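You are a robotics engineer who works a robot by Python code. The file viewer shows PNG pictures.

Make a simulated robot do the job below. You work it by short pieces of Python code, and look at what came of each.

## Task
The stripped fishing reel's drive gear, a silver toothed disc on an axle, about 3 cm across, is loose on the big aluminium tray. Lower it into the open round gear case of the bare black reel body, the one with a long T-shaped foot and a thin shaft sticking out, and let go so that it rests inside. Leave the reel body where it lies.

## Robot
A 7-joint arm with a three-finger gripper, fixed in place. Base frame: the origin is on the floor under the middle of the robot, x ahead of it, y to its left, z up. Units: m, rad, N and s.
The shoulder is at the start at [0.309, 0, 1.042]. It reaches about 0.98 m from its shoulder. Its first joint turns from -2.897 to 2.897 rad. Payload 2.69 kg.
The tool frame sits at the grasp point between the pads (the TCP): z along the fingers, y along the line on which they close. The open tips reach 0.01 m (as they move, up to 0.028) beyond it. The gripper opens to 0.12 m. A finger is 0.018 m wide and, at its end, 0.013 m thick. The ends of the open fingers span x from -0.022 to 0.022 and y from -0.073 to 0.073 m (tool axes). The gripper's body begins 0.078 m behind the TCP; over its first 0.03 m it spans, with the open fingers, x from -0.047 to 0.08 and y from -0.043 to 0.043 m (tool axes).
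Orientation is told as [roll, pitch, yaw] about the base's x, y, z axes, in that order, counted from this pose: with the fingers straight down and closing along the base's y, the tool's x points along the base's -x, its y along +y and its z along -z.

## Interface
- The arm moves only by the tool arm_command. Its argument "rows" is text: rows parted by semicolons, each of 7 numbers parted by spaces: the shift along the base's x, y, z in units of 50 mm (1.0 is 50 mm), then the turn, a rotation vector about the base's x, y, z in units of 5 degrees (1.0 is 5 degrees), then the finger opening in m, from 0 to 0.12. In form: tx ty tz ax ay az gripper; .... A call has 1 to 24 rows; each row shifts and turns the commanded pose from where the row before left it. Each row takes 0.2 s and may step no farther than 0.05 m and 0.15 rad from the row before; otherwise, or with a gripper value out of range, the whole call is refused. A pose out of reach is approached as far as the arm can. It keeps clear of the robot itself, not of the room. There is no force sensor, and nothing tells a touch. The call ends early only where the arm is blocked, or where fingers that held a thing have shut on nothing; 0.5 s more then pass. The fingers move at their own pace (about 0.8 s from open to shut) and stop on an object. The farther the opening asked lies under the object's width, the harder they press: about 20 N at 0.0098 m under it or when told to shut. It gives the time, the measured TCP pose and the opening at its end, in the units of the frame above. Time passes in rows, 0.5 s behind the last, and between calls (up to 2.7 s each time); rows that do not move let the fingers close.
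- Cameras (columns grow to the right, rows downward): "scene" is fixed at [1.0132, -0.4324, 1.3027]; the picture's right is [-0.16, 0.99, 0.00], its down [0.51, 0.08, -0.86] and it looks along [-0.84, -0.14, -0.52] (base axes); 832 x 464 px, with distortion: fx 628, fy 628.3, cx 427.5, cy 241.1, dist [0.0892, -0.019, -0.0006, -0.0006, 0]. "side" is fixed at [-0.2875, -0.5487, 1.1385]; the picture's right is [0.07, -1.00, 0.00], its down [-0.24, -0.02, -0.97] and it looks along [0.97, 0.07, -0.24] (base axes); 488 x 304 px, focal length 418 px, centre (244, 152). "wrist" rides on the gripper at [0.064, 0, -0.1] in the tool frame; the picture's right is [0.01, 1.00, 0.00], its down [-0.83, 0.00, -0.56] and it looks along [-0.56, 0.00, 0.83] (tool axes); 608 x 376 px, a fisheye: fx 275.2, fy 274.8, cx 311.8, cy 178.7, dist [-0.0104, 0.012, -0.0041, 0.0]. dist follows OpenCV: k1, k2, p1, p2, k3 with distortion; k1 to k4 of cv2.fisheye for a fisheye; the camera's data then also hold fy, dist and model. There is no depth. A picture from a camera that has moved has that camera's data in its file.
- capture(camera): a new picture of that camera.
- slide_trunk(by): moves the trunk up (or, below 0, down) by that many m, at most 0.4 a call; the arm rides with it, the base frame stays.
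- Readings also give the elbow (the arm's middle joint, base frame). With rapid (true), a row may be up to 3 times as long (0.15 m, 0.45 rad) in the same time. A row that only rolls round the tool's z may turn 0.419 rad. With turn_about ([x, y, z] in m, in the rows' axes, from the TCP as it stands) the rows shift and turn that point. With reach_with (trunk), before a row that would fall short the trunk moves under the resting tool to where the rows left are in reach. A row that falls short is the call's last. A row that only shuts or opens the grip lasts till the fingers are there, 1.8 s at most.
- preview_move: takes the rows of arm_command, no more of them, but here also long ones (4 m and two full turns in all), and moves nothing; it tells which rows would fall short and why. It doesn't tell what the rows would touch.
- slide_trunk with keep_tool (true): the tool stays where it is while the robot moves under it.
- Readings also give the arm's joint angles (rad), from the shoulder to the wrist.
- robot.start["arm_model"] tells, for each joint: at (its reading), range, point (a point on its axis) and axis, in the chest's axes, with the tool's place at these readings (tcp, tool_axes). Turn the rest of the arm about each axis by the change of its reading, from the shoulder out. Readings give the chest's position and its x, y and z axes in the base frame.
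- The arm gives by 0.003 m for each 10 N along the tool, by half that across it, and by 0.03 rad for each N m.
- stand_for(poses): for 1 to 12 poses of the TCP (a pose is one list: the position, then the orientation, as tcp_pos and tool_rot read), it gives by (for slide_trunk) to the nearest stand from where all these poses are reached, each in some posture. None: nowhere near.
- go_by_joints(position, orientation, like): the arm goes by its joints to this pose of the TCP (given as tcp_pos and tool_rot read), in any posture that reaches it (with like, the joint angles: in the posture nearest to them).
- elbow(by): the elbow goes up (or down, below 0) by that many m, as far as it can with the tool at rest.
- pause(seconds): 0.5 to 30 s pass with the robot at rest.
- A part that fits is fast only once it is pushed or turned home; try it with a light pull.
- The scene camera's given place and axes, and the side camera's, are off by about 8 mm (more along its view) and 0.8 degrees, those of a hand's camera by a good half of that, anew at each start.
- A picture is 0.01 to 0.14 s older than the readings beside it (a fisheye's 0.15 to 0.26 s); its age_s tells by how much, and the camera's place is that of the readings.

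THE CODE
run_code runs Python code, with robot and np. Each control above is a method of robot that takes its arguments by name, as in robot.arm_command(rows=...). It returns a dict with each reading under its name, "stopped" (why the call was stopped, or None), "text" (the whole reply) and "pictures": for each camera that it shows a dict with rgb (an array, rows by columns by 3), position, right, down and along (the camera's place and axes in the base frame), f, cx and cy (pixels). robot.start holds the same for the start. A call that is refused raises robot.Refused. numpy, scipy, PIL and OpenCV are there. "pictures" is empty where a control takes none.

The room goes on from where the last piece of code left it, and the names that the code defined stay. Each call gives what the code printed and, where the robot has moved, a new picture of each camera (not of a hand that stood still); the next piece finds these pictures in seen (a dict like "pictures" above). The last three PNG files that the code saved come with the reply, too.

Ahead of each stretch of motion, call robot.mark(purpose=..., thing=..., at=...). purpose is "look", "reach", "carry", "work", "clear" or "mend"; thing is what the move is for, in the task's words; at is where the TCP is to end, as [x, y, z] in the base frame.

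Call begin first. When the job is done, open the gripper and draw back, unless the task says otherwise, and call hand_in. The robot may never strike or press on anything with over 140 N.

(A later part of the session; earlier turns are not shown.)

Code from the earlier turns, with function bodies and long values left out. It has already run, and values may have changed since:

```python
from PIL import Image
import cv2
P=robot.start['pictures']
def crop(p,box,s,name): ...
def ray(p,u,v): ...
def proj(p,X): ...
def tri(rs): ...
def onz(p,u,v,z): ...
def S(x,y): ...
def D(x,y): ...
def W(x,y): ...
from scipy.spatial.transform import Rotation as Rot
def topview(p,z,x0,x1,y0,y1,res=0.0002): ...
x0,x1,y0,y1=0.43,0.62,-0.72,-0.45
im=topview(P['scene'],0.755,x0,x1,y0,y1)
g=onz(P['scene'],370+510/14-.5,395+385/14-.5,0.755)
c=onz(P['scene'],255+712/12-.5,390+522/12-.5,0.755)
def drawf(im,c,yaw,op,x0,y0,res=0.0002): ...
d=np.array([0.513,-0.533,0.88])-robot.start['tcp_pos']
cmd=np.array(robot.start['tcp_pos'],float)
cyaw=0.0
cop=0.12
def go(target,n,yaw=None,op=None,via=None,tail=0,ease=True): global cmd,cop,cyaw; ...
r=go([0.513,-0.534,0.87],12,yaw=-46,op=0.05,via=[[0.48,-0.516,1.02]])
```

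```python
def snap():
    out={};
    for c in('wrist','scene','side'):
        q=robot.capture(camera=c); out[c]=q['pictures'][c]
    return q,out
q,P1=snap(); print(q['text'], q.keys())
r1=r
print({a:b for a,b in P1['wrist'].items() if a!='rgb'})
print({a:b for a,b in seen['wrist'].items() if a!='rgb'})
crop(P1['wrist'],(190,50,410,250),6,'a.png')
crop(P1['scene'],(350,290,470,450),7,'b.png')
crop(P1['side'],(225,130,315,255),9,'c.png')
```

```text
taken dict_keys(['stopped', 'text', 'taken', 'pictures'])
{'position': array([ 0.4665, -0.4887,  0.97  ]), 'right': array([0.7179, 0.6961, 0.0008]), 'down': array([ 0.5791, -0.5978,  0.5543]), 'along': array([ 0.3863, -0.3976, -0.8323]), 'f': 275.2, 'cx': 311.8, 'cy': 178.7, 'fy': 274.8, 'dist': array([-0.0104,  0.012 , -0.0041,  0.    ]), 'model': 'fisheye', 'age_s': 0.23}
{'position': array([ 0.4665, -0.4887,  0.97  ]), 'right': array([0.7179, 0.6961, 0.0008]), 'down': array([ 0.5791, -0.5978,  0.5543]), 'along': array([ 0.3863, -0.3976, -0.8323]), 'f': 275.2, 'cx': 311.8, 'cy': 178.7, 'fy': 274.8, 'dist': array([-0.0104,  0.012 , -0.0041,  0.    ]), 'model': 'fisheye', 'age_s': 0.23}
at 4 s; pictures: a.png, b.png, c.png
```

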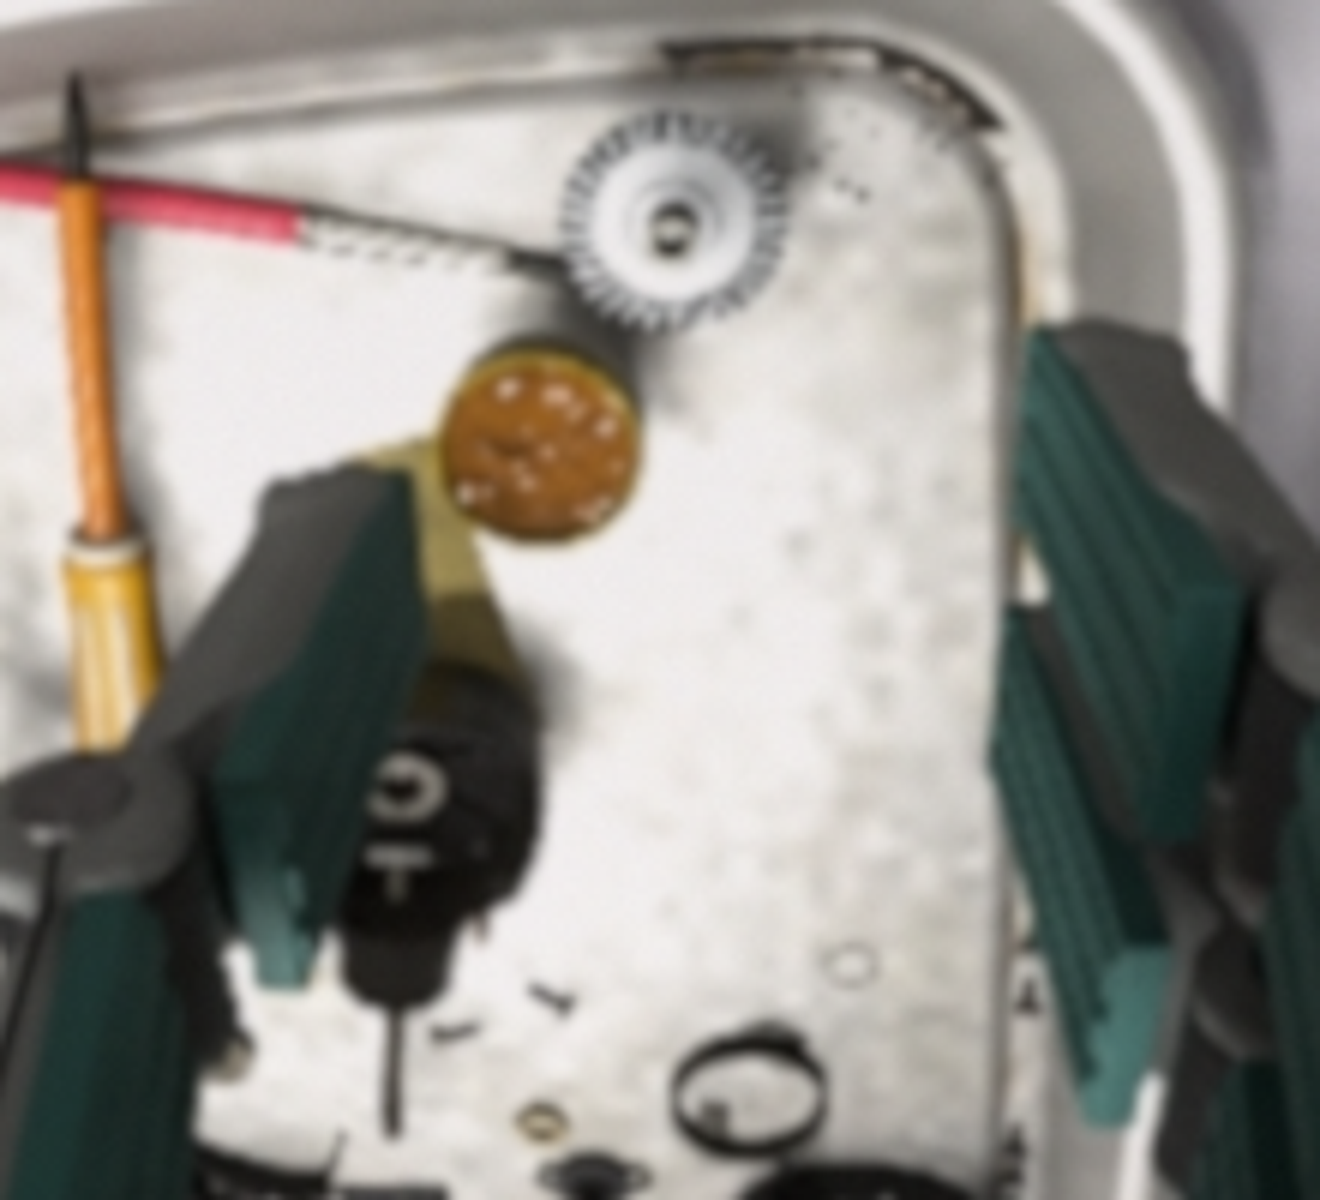

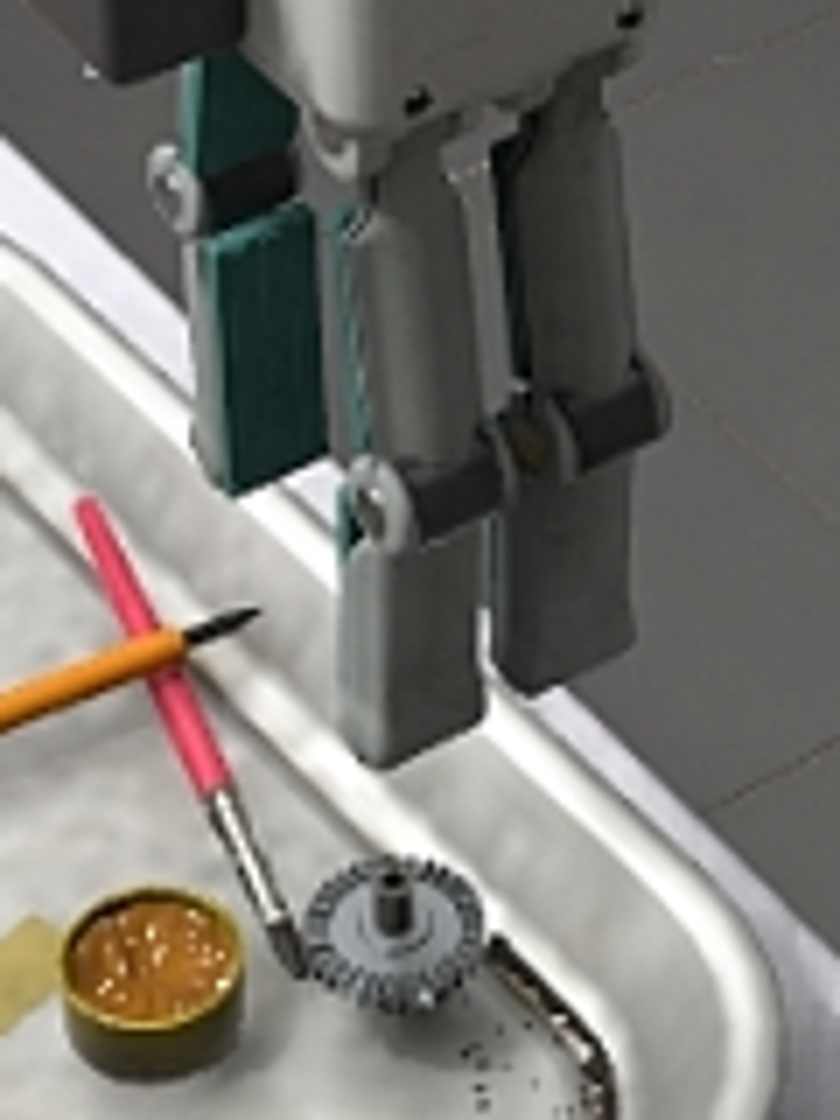

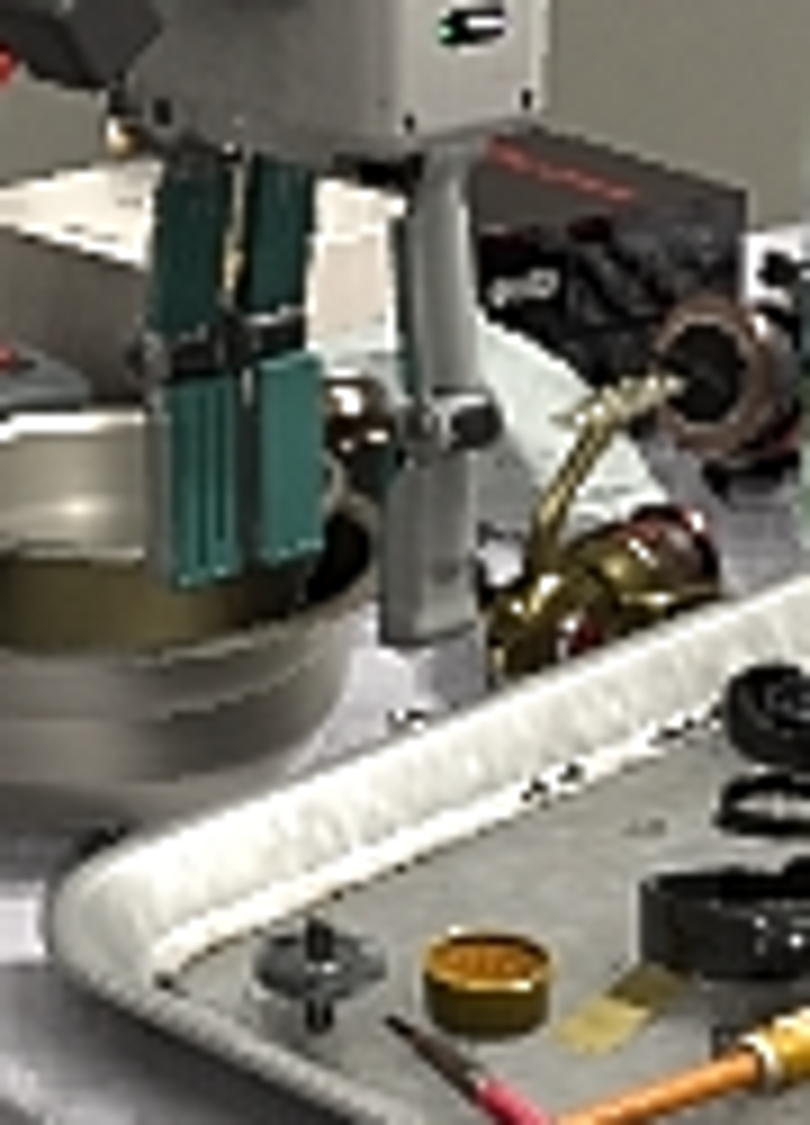

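```python
from scipy.optimize import least_squares
def camR(p):
    R=np.stack([p['right'],p['down'],p['along']],1); U,_,V=np.linalg.svd(R); return U@V
R0=np.array(robot.start['chest axes']).T@np.array(robot.start['arm_model']['tool_axes']).T
U,_,V=np.linalg.svd(R0);R0=U@V
MR=R0.T@camR(P['wrist']); Mt=np.array([0.064,0,-0.1])
def tool(p):
    R=camR(p)@MR.T; return p['position']-R@Mt,R
for p in(P['wrist'],P1['wrist']):
    t,R=tool(p);print(t,Rot.from_matrix(R@np.diag([-1,1,-1])).as_euler('xyz'))
VIEW={'S':P['scene'],'D':P['side'],'W0':P['wrist'],'W1':P1['wrist']}
def px(o,s,x,y): return (o[0]+x/s-.5,o[1]+y/s-.5)
OBS=[] # (name, view, uv, sigma)
def add(view,o,s,d,sig=0.5):
    for k,v in d.items(): OBS.append((k,view,px(o,s,*v[:2]),v[2] if len(v)>2 else sig))
add('S',(350,290),7,{'sp1':(485,1091),'sp2':(486,1108),'sdtip':(260,609,1),'orange':(182,643,.8),'pinkf':(215,793,.8),'tin':(153,955),'disc':(395,930),'top':(394,881)})
add('S',(255,390),12,{'hole':(720,558),'T':(603,572),'collar':(940,88,1.2)})
add('S',(220,330),5,{'pinkend':(712,157,1)})
add('W1',(190,50),6,{'sp1':(842,185),'sp2':(860,195),'sdtip':(74,72,1),'orange':(79,182,.8),'pinkf':(302,226,.8),'tin':(540,450),'disc':(674,221),'top':(674,232),'hole':(405,787),'T':(400,856),'collar':(105,548,1.2)})
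add('W1',(0,0),1,{'pinkend':(157,77.5,1.5)})
add('D',(245,220),20,{'disc':(310,340),'top':(310,250),'tin':(685,330),'pinkf':(680,615,1)})
add('D',(225,180),6,{'orange':(370,456,1),'pinkend':(447,518,1.5),'collar':(508,408,1)})
add('W0',(110,120),6,{'disc':(728,508),'tin':(637,517),'orange':(548,342,1),'pinkf':(612,400,1),'collar':(462,420,1)})
# finger pad tip corners: ('F',pose view,opening,x,side)
def F(v,op,x,s): return ('F',v,op,x,s)
add('W0',(380,100),5,{F('W0',.12,.022,1):(305,108),F('W0',.12,.004,1):(265,275),F('W0',.12,-.004,1):(248,348),F('W0',.12,-.022,1):(207,490)},.8)
add('W0',(110,120),6,{F('W0',.12,.009,-1):(437,152),F('W0',.12,-.009,-1):(480,338)},.8)
add('W1',(190,50),6,{F('W1',.05,.022,1):(1027,328),F('W1',.05,.004,1):(1015,522),F('W1',.05,-.004,1):(1007,605),F('W1',.05,-.022,1):(990,768),F('W1',.05,.009,-1):(412,470),F('W1',.05,-.009,-1):(430,645)},.8)
add('S',(350,290),7,{F('W1',.05,-.009,-1):(234,498),F('W1',.05,.009,-1):(332,455)},.7)
add('D',(225,130),9,{F('W1',.05,.022,1):(178,590),F('W1',.05,.004,1):(240,574),F('W1',.05,-.004,1):(264,566),F('W1',.05,-.022,1):(324,549)},.6)
add('D',(40,10),8,{F('W0',.12,.022,1):(250,783),F('W0',.12,-.022,1):(376,748),F('W0',.12,.009,-1):(1072,782)},.7)
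add('S',(495,0),7,{F('W0',.12,-.022,1):(910,690),F('W0',.12,-.009,-1):(188,641)},.8)
def corr(p,e):
    R=camR(p);R2=R@Rot.from_rotvec(e[3:6]).as_matrix()
    q={k:v for k,v in p.items()};q['position']=p['position']+R@e[:3];q['right'],q['down'],q['along']=R2.T;return q
def BA(verbose=True):
    global CV,PT,TIP,E,FO
    names=sorted({o[0] for o in OBS if isinstance(o[0],str)})
    ops=sorted({o[0][2] for o in OBS if not isinstance(o[0],str)})
    X0=[tri([ray(VIEW[o[1]],*o[2]) for o in OBS if o[0]==n])[0] for n in names]
    x0=np.r_[np.zeros(21),[0.01 if o>.11 else .027 for o in ops],np.ravel(X0)]
    def unpack(x):
        cv={k:corr(v,x[0:6] if k[0]=='S' else x[6:12] if k[0]=='D' else x[12:18]) for k,v in VIEW.items()}
        return cv,dict(zip(ops,x[21:21+len(ops)])),dict(zip(names,x[21+len(ops):].reshape(-1,3)))
    TP={k:tool(v) for k,v in VIEW.items() if k[0]=='W'}
    def res(x):
        cv,tip,pt=unpack(x);r=[]
        for n,v,uv,s in OBS:
            if isinstance(n,str):X=pt[n]
            else:
                t,R=TP[n[1]];X=t+R@(np.array([n[3],n[4]*n[2]/2,tip[n[2]]])+x[18:21])
            r+=list((proj(cv[v],X)[0]-uv)/s)
        r+=list(x[:21]/np.r_[[.006,.006,.012,.01,.01,.01]*2,.004,.004,.006,.006,.006,.006,.0004,.0004,.0004])
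        r+=[(tip[o]-.01)/.0005 if o>.11 else (tip[o]-.0272)/.0008 for o in ops]
        return np.array(r)
    s=least_squares(res,x0,x_scale=0.001,loss='soft_l1',f_scale=1.5)
    CV,TIP,PT=unpack(s.x);E=s.x[:18];FO=s.x[18:21]
    sd=np.sqrt(np.diag(np.linalg.inv(s.jac.T@s.jac)))
    print('E',E.reshape(3,6),'FO',FO,'tip',TIP)
    for n,d in zip(names,sd[21+len(ops):].reshape(-1,3)):print(n,PT[n],d)
    rr=res(s.x)
    for i,o in enumerate(OBS):
        e=rr[2*i:2*i+2]*o[3]
        if np.abs(e).max()>0.9:print('  res',o[0],o[1],e)
    print('rms',np.sqrt(np.mean(rr**2)))
BA()
```

```text
[ 0.2206 -0.3744  1.0732] [ 0.0001 -0.0001  0.0005]
[ 0.5109 -0.5348  0.87  ] [ 0.0014  0.0004 -0.8062]
E [[ 0.002   0.0016  0.0082  0.0156  0.0042 -0.0006]
 [ 0.002   0.0029  0.0074 -0.0047  0.0063  0.0019]
 [ 0.0015 -0.0006  0.0014 -0.0108 -0.0008 -0.0005]] FO [ 0. -0. -0.] tip {0.05: np.float64(0.0272350358784042), 0.12: np.float64(0.009935848642744688)}
T [ 0.5396 -0.6395  0.7587] [0.0006 0.0008 0.0013]
collar [ 0.4715 -0.6293  0.7533] [0.0011 0.0012 0.0017]
disc [ 0.5015 -0.5338  0.7584] [0.0006 0.0005 0.0012]
hole [ 0.5331 -0.6308  0.7548] [0.0006 0.0008 0.0013]
orange [ 0.4364 -0.5849  0.7531] [0.0009 0.0009 0.0016]
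pinkend [ 0.3997 -0.6105  0.7514] [0.0017 0.0014 0.0021]
pinkf [ 0.4653 -0.5717  0.7472] [0.0008 0.0008 0.0015]
sdtip [ 0.4262 -0.5727  0.753 ] [0.0013 0.0012 0.0025]
sp1 [ 0.5171 -0.5169  0.7418] [0.0007 0.0006 0.0013]
sp2 [ 0.52   -0.5162  0.7414] [0.0007 0.0006 0.0013]
tin [ 0.5108 -0.5714  0.7559] [0.0006 0.0006 0.0012]
top [ 0.5009 -0.533   0.7684] [0.0006 0.0006 0.0011]
  res pinkend W1 [1.4248 0.198 ]
  res pinkend D [2.3326 0.5274]
  res orange W0 [ 0.8444 -1.0258]
  res ('F', 'W1', 0.05, 0.022, 1) W1 [-0.1153 -0.944 ]
  res ('F', 'W1', 0.05, 0.004, 1) W1 [-1.0005  0.0861]
  res ('F', 'W1', 0.05, -0.004, 1) W1 [-0.9807  0.0087]
  res ('F', 'W1', 0.05, -0.022, 1) W1 [-1.0878  1.2455]
  res ('F', 'W1', 0.05, -0.009, -1) W1 [0.4722 1.1372]
rms 0.5726028233787099
at 4 s; pictures: none, as the robot has not moved
```

```python
cmd=tool(P1['wrist'])[0].copy()
robot.mark(purpose="reach",thing="drive gear",at=[0.5015,-0.5338,0.782])
r2=go([0.5015,-0.5338,0.802],5,op=0.044,via=[[0.5015,-0.5338,0.84]])
q,P2=snap()
t,R=tool(P2['wrist']);print(t,Rot.from_matrix(R@np.diag([-1,1,-1])).as_euler('xyz'))
w=corr(P2['wrist'],E[12:18])
for k,v in PT.items():print(k,(proj(w,v)[0]+.5-[180,70])*6)
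crop(P2['wrist'],(180,70,400,290),6,'a.png')
crop(P2['scene'],(350,330,470,460),8,'b.png')
crop(P2['side'],(225,180,315,260),12,'c.png')
```

```text
time_s: 5.2
tcp_pos: [0.5026, -0.5323, 0.8023]
tool_rot: [-0.003, -0.001, -0.805]
opening: 0.0439
joint angles: [1.038, 0.834, -0.267, 1.63, 0.3, 0.716, -0.646]
elbow: [0.46, -0.2766, 1.2792]
joints allow a turn about the tool's z of: [4.189, -3.316]
trunk travel left (down, up): [-0.338, 0.248]
chest position: [0.3112, 0.0001, 1.0408]
chest axes: [[1.0, 0.0, -0.0009], [0.0, 1.0, 0.0009], [0.0009, -0.0009, 1.0]]
[ 0.5006 -0.5329  0.8027] [-0.0011 -0.0046 -0.8053]
T [ 436.2159 1083.6245]
collar [ 53.67   731.2292]
disc [777.3343 370.3916]
hole [ 439.0544 1008.2871]
orange [-14.8393 296.5208]
pinkend [-341.8279  263.9679]
pinkf [278.6849 351.9265]
sdtip [-33.741  152.0438]
sp1 [1000.0157  295.0984]
sp2 [1023.0903  307.5231]
tin [596.3181 647.553 ]
top [776.8885 406.7887]
at 5 s; pictures: scene, wrist, side, a.png, b.png, c.png
```

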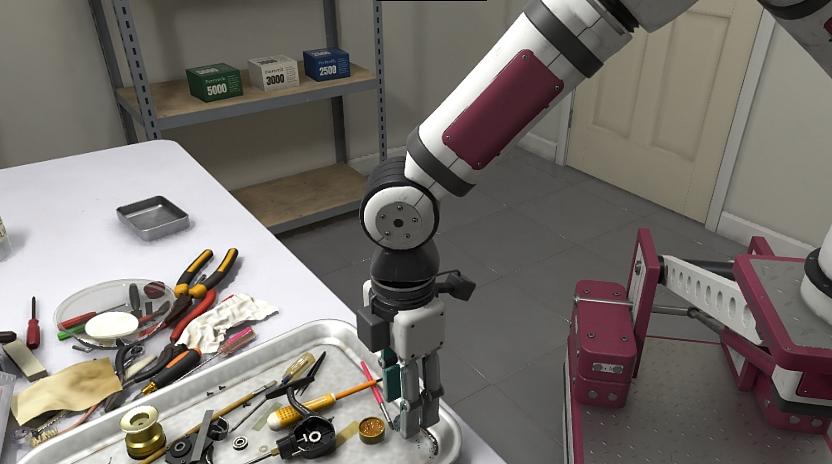

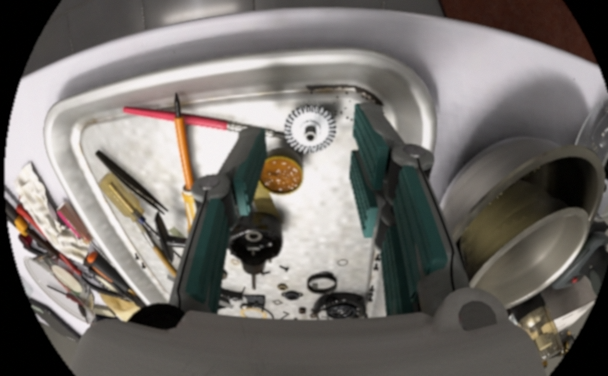

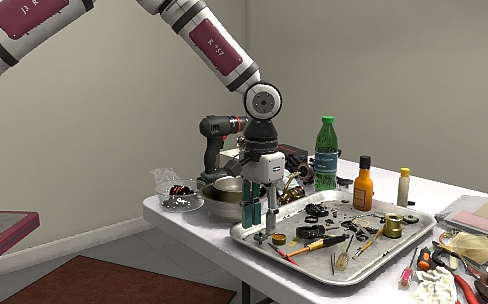

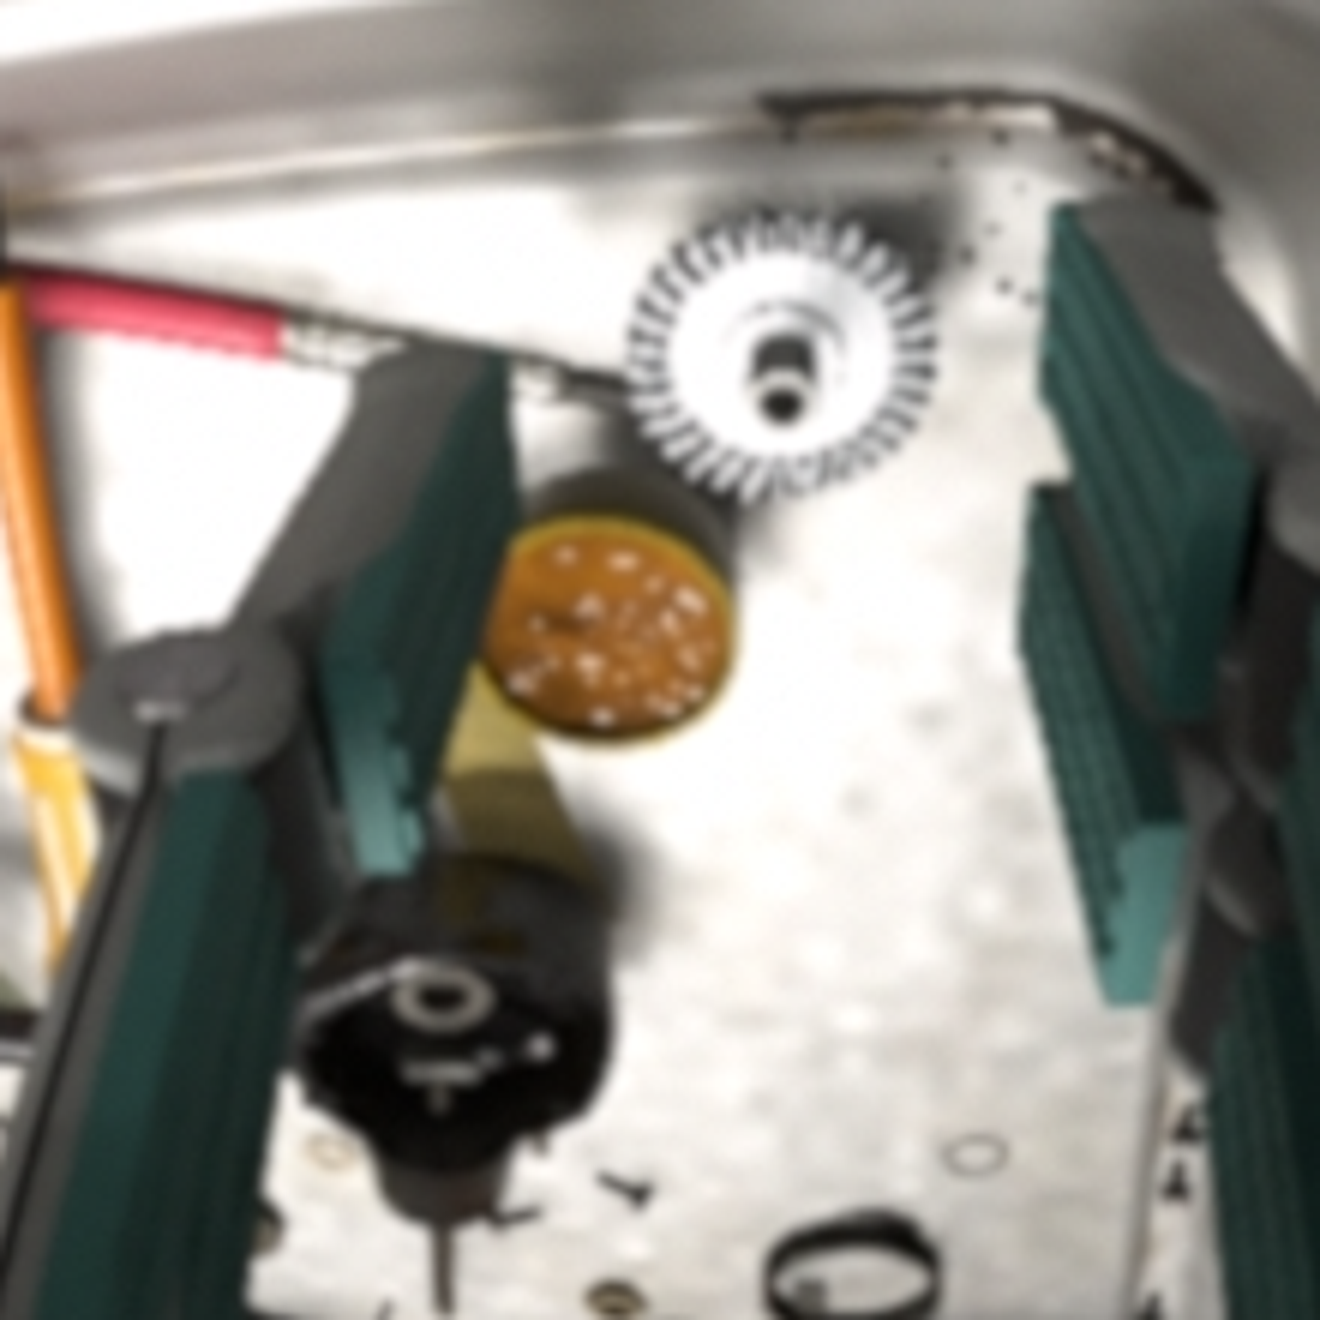

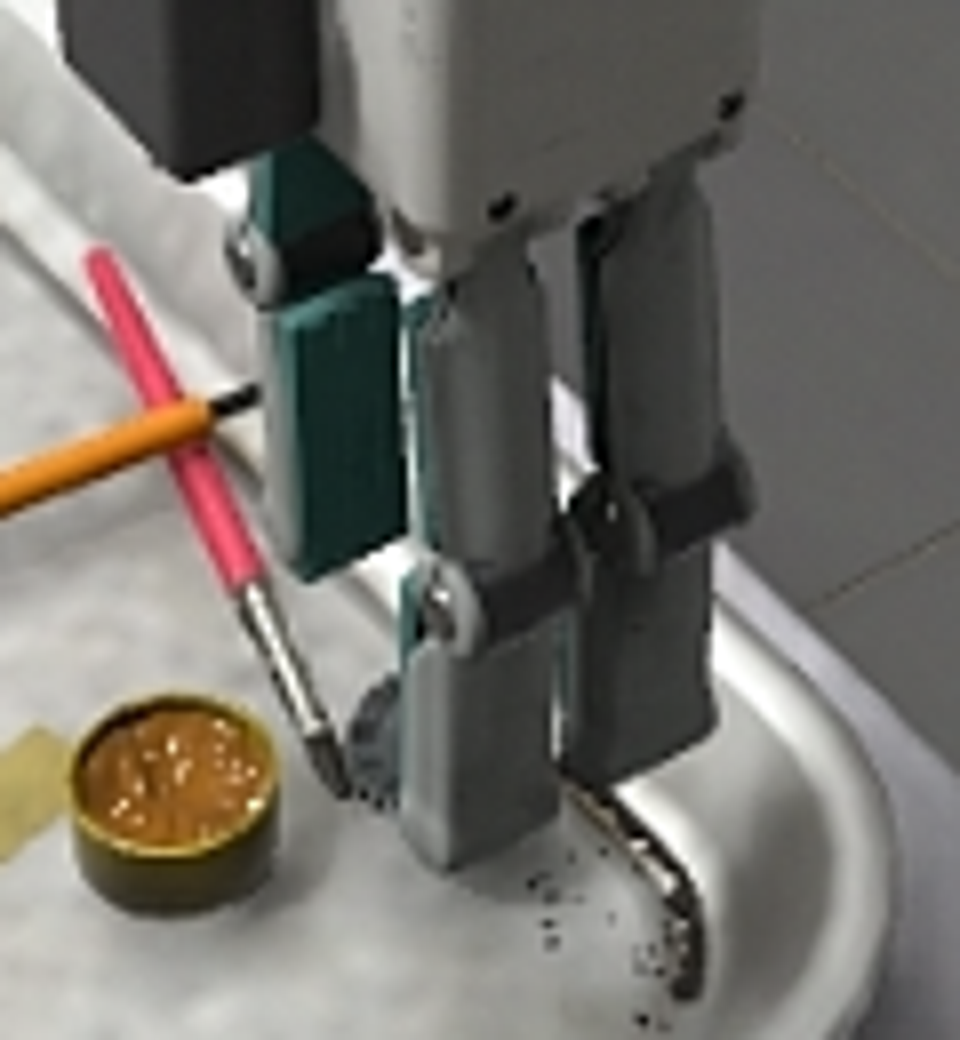

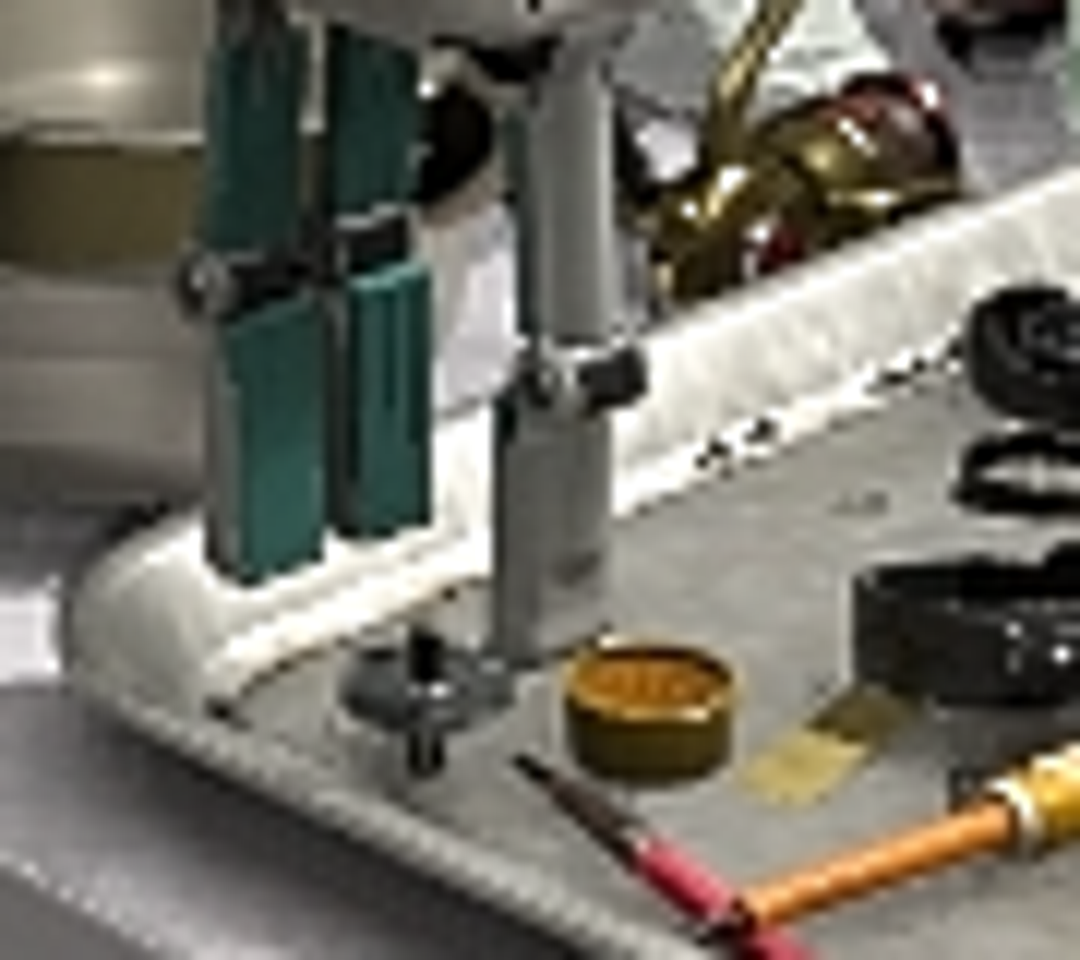

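```python
def avg(c,n=8):
    ps=[robot.capture(camera=c)['pictures'][c] for _ in range(n)]
    p=dict(ps[-1]);p['f32']=np.mean([q['rgb'].astype(np.float32) for q in ps],0);p['rgb']=p['f32'].round().astype(np.uint8);return p
A2={c:avg(c) for c in('wrist','scene','side')}
def big(p,box,s,g=1.0):
    a=p.get('f32',p['rgb']).astype(np.float32)[box[1]:box[3],box[0]:box[2]]
    a=255*(a/255)**g
    return np.clip(cv2.resize(a,None,fx=s,fy=s,interpolation=cv2.INTER_CUBIC),0,255).astype(np.uint8)
def sv(a,n):Image.fromarray(a).save(n)
sv(big(A2['scene'],(265,395,345,464),15,.5),'a.png')
sv(big(A2['side'],(285,212,355,255),18,.5),'b.png')
sv(big(A2['wrist'],(215,200,295,290),13,.5),'c.png')
print(A2['wrist']['position'],P2['wrist']['position'],seen['wrist']['position'], r2['pictures'].get('wrist',{}).get('position'))
```

```text
[ 0.456  -0.4863  0.9024] [ 0.456  -0.4863  0.9024] [ 0.456  -0.4863  0.9024] None
at 5 s; pictures: a.png, b.png, c.png
```

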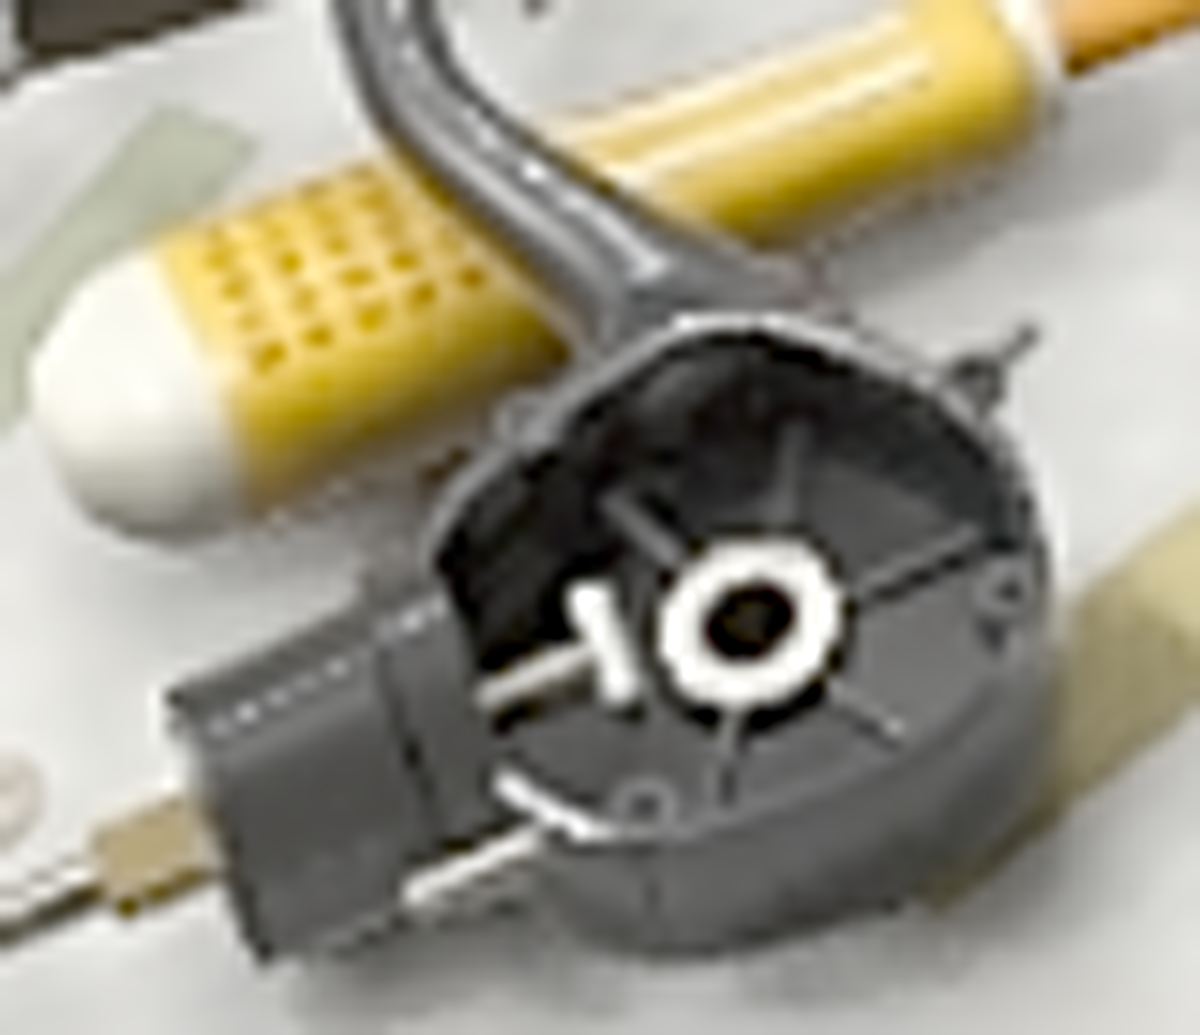

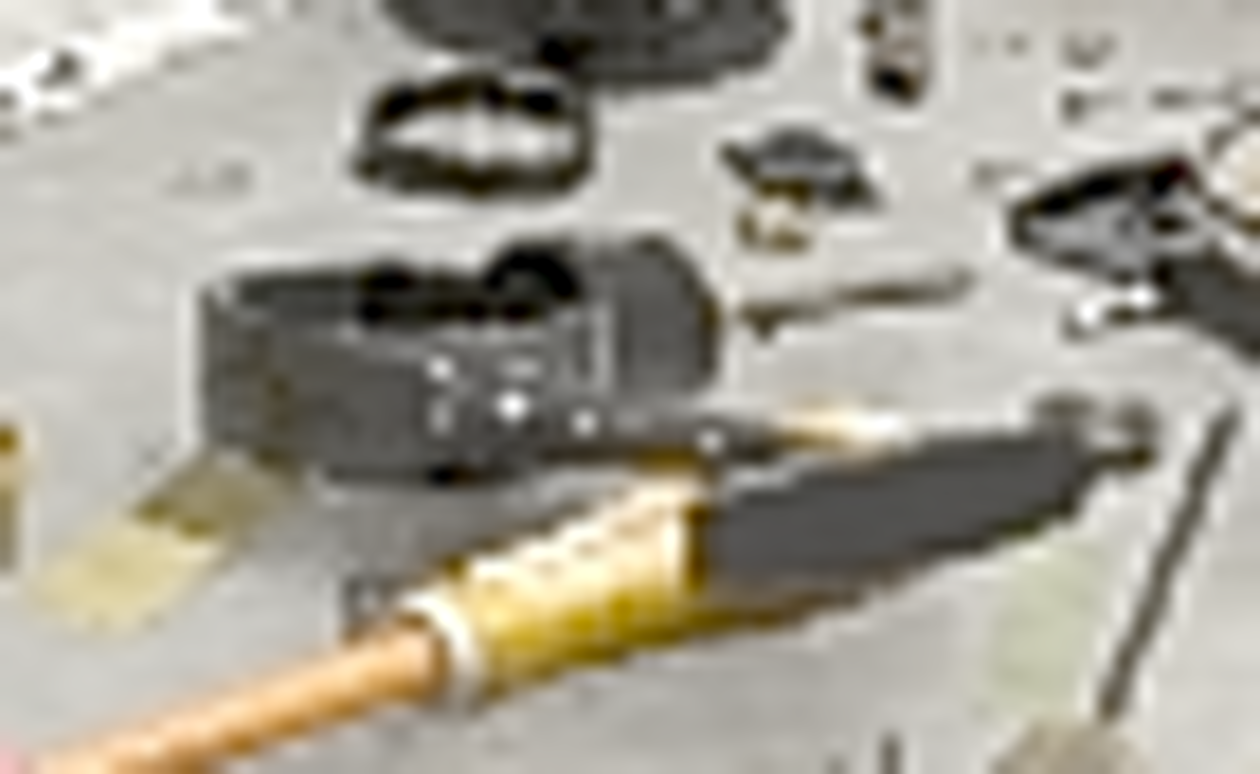

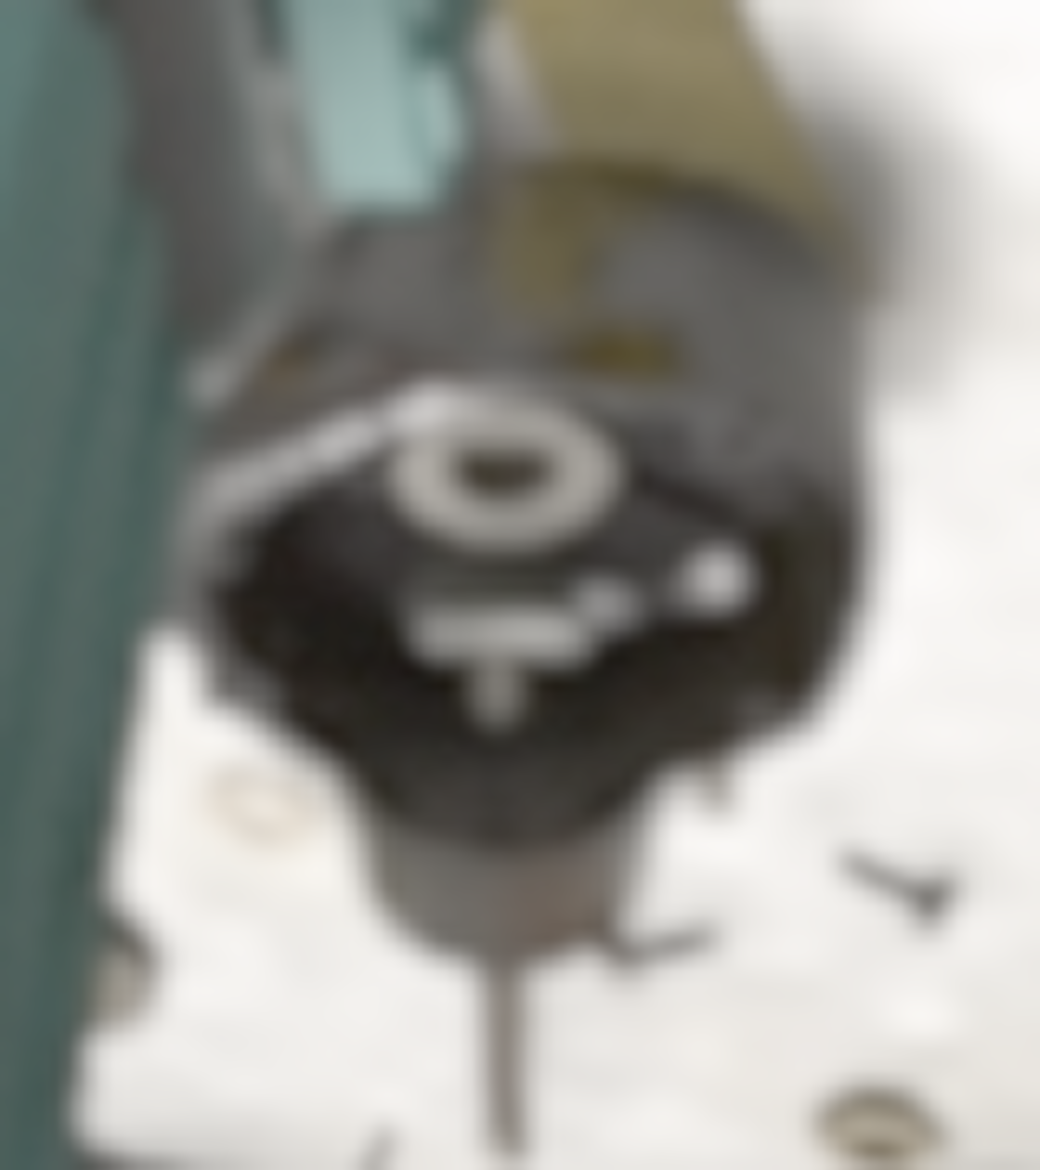

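```python
VIEW['W2']=P2['wrist']
add('W2',(180,70),6,{'sp1':(1004,287),'sp2':(1030,298),'pinkf':(281,337,.8),'tin':(605,634,.7),'disc':(783,357),'top':(783,403,.4),
 F('W2',.044,.022,1):(1052,206,.8),F('W2',.044,.004,1):(1039,400,.8),F('W2',.044,-.004,1):(1031,486,.8),F('W2',.044,-.022,1):(1017,650,.8),F('W2',.044,.009,-1):(508,350,.8)})
add('W2',(215,200),13,{'hole':(503,470),'T':(500,635),'shaft':(503,1158,.8)})
add('W1',(190,50),6,{'shaft':(393,1137,.8),'wash':(851,964,.4),'nut':(542,1122),'scr':(565,1002,.7)})
add('W2',(180,70),6,{'wash':(975,1153,.4),'nut':(616,1299),'scr':(643,1192,.7)})
add('D',(285,212),18,{'shaft':(968,285),'wash':(212,178),'nut':(778,225)})
def BA():
    global CV,PT,TIP,E,FO,TPC
    names=sorted({o[0] for o in OBS if isinstance(o[0],str)})
    ops=sorted({o[0][2] for o in OBS if not isinstance(o[0],str)})
    ws=[k for k in VIEW if k[0]=='W']; nb=21+6*len(ws)
    X0=[tri([ray(VIEW[o[1]],*o[2]) for o in OBS if o[0]==n])[0] for n in names]
    x0=np.r_[np.zeros(nb),[0.01 if o>.11 else .027 for o in ops],np.ravel(X0)]
    def unpack(x):
        vv={k:(corr(v,x[21+6*ws.index(k):27+6*ws.index(k)]) if k in ws else v) for k,v in VIEW.items()}
        cv={k:corr(v,x[0:6] if k[0]=='S' else x[6:12] if k[0]=='D' else x[12:18]) for k,v in vv.items()}
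        return cv,dict(zip(ops,x[nb:nb+len(ops)])),dict(zip(names,x[nb+len(ops):].reshape(-1,3))),{k:tool(vv[k]) for k in ws}
    def res(x):
        cv,tip,pt,TP=unpack(x);r=[]
        for n,v,uv,s in OBS:
            if isinstance(n,str):X=pt[n]
            else:
                t,R=TP[n[1]];X=t+R@(np.array([n[3],n[4]*n[2]/2,tip[n[2]]])+x[18:21])
            r+=list((proj(cv[v],X)[0]-uv)/s)
        r+=list(x[:nb]/np.r_[[.006,.006,.012,.01,.01,.01]*2,.004,.004,.006,.006,.006,.006,.0004,.0004,.0004,[.0005,.0005,.0005,.002,.002,.002]*len(ws)])
        r+=[(tip[o]-.01)/.0005 if o>.11 else (tip[o]-.0272)/.0008 for o in ops]
        return np.array(r)
    s=least_squares(res,x0,x_scale=0.001,loss='soft_l1',f_scale=1.5)
    CV,TIP,PT,TPC=unpack(s.x);E=s.x[:18];FO=s.x[18:21]
    sd=np.sqrt(np.diag(np.linalg.inv(s.jac.T@s.jac)))
    print('E',E.reshape(3,6),'FO',FO,'tip',TIP);print(s.x[21:nb].reshape(-1,6))
    for k in ws:print(k,TPC[k][0],Rot.from_matrix(TPC[k][1]@np.diag([-1,1,-1])).as_euler('xyz'))
    for n,d in zip(names,sd[nb+len(ops):].reshape(-1,3)):print(n,PT[n],d)
    rr=res(s.x)
    for i,o in enumerate(OBS):
        e=rr[2*i:2*i+2]*o[3]
        if np.abs(e).max()>1:print('  res',o[0],o[1],e)
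    print('rms',np.sqrt(np.mean(rr**2)))
add('S',(220,330),5,{'footA':(232,332,1),'footB':(470,243,1)})
add('D',(285,212),18,{'footA':(1090,455,1),'footB':(702,535,1),'brass':(748,320,.7)})
add('S',(265,395),15,{'brass':(110,870,.7)})
BA()
sv(big(A2['wrist'],(275,95,345,165),15,1.5),'a.png')
sv(big(A2['side'],(245,220,295,255),22,.7),'b.png')
sv(big(A2['scene'],(235,365,345,464),11,.5),'c.png')
```

```text
E [[ 0.0032  0.0001  0.0073  0.0134  0.0028 -0.0017]
 [ 0.0025  0.0028  0.0078 -0.0054  0.0051  0.003 ]
 [ 0.0012 -0.0006  0.0014 -0.0107  0.0008  0.0005]] FO [ 0. -0. -0.] tip {0.044: np.float64(0.02705402244999129), 0.05: np.float64(0.027342563938766724), 0.12: np.float64(0.00996243457132452)}
[[-0.     -0.     -0.      0.0003  0.0001  0.0003]
 [ 0.0001 -0.0003  0.      0.0007  0.0007  0.0002]
 [-0.0001  0.0003 -0.     -0.0011 -0.0006  0.0001]]
W0 [ 0.2205 -0.3744  1.0732] [0.0003 0.0002 0.0003]
W1 [ 0.5108 -0.5344  0.8698] [ 0.002   0.0011 -0.806 ]
W2 [ 0.5007 -0.5332  0.803 ] [-0.0016 -0.0058 -0.8057]
T [ 0.5397 -0.6393  0.7577] [0.0008 0.001  0.0012]
brass [ 0.5588 -0.6709  0.7507] [0.0015 0.0014 0.0018]
collar [ 0.4716 -0.629   0.7525] [0.0012 0.0013 0.0017]
disc [ 0.5015 -0.5333  0.7577] [0.0007 0.0007 0.0012]
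footA [ 0.4937 -0.7016  0.7657] [0.0019 0.0015 0.0019]
footB [ 0.4616 -0.6545  0.7704] [0.002  0.0015 0.0018]
hole [ 0.5331 -0.6307  0.7536] [0.0008 0.001  0.0013]
nut [ 0.6055 -0.6834  0.7428] [0.0014 0.0015 0.0017]
orange [ 0.4365 -0.5845  0.7524] [0.001  0.001  0.0016]
pinkend [ 0.3998 -0.6103  0.7506] [0.0018 0.0015 0.0022]
pinkf [ 0.465  -0.5713  0.7462] [0.0008 0.0009 0.0015]
scr [ 0.5875 -0.6549  0.7435] [0.0026 0.0034 0.0038]
sdtip [ 0.4261 -0.5724  0.7521] [0.0014 0.0013 0.0025]
shaft [ 0.5844 -0.7045  0.7467] [0.0015 0.0016 0.0018]
sp1 [ 0.5172 -0.5165  0.7412] [0.0008 0.0007 0.0013]
sp2 [ 0.5202 -0.5157  0.7408] [0.0008 0.0007 0.0013]
tin [ 0.5109 -0.5709  0.7551] [0.0008 0.0008 0.0012]
top [ 0.5012 -0.5329  0.7682] [0.0007 0.0007 0.0011]
wash [ 0.6199 -0.6134  0.7412] [0.0015 0.0012 0.0018]
  res top W1 [-0.3254  1.1995]
  res pinkend W1 [1.4265 0.3794]
  res pinkend D [2.5346 0.6763]
  res ('F', 'W1', 0.05, -0.022, 1) W1 [-0.9591  1.1466]
  res ('F', 'W1', 0.05, -0.009, -1) W1 [0.6587 1.1272]
  res ('F', 'W2', 0.044, -0.022, 1) W2 [-0.7095  1.0819]
  res brass D [-1.3253  0.336 ]
rms 0.5576115838772059
at 5 s; pictures: a.png, b.png, c.png
```

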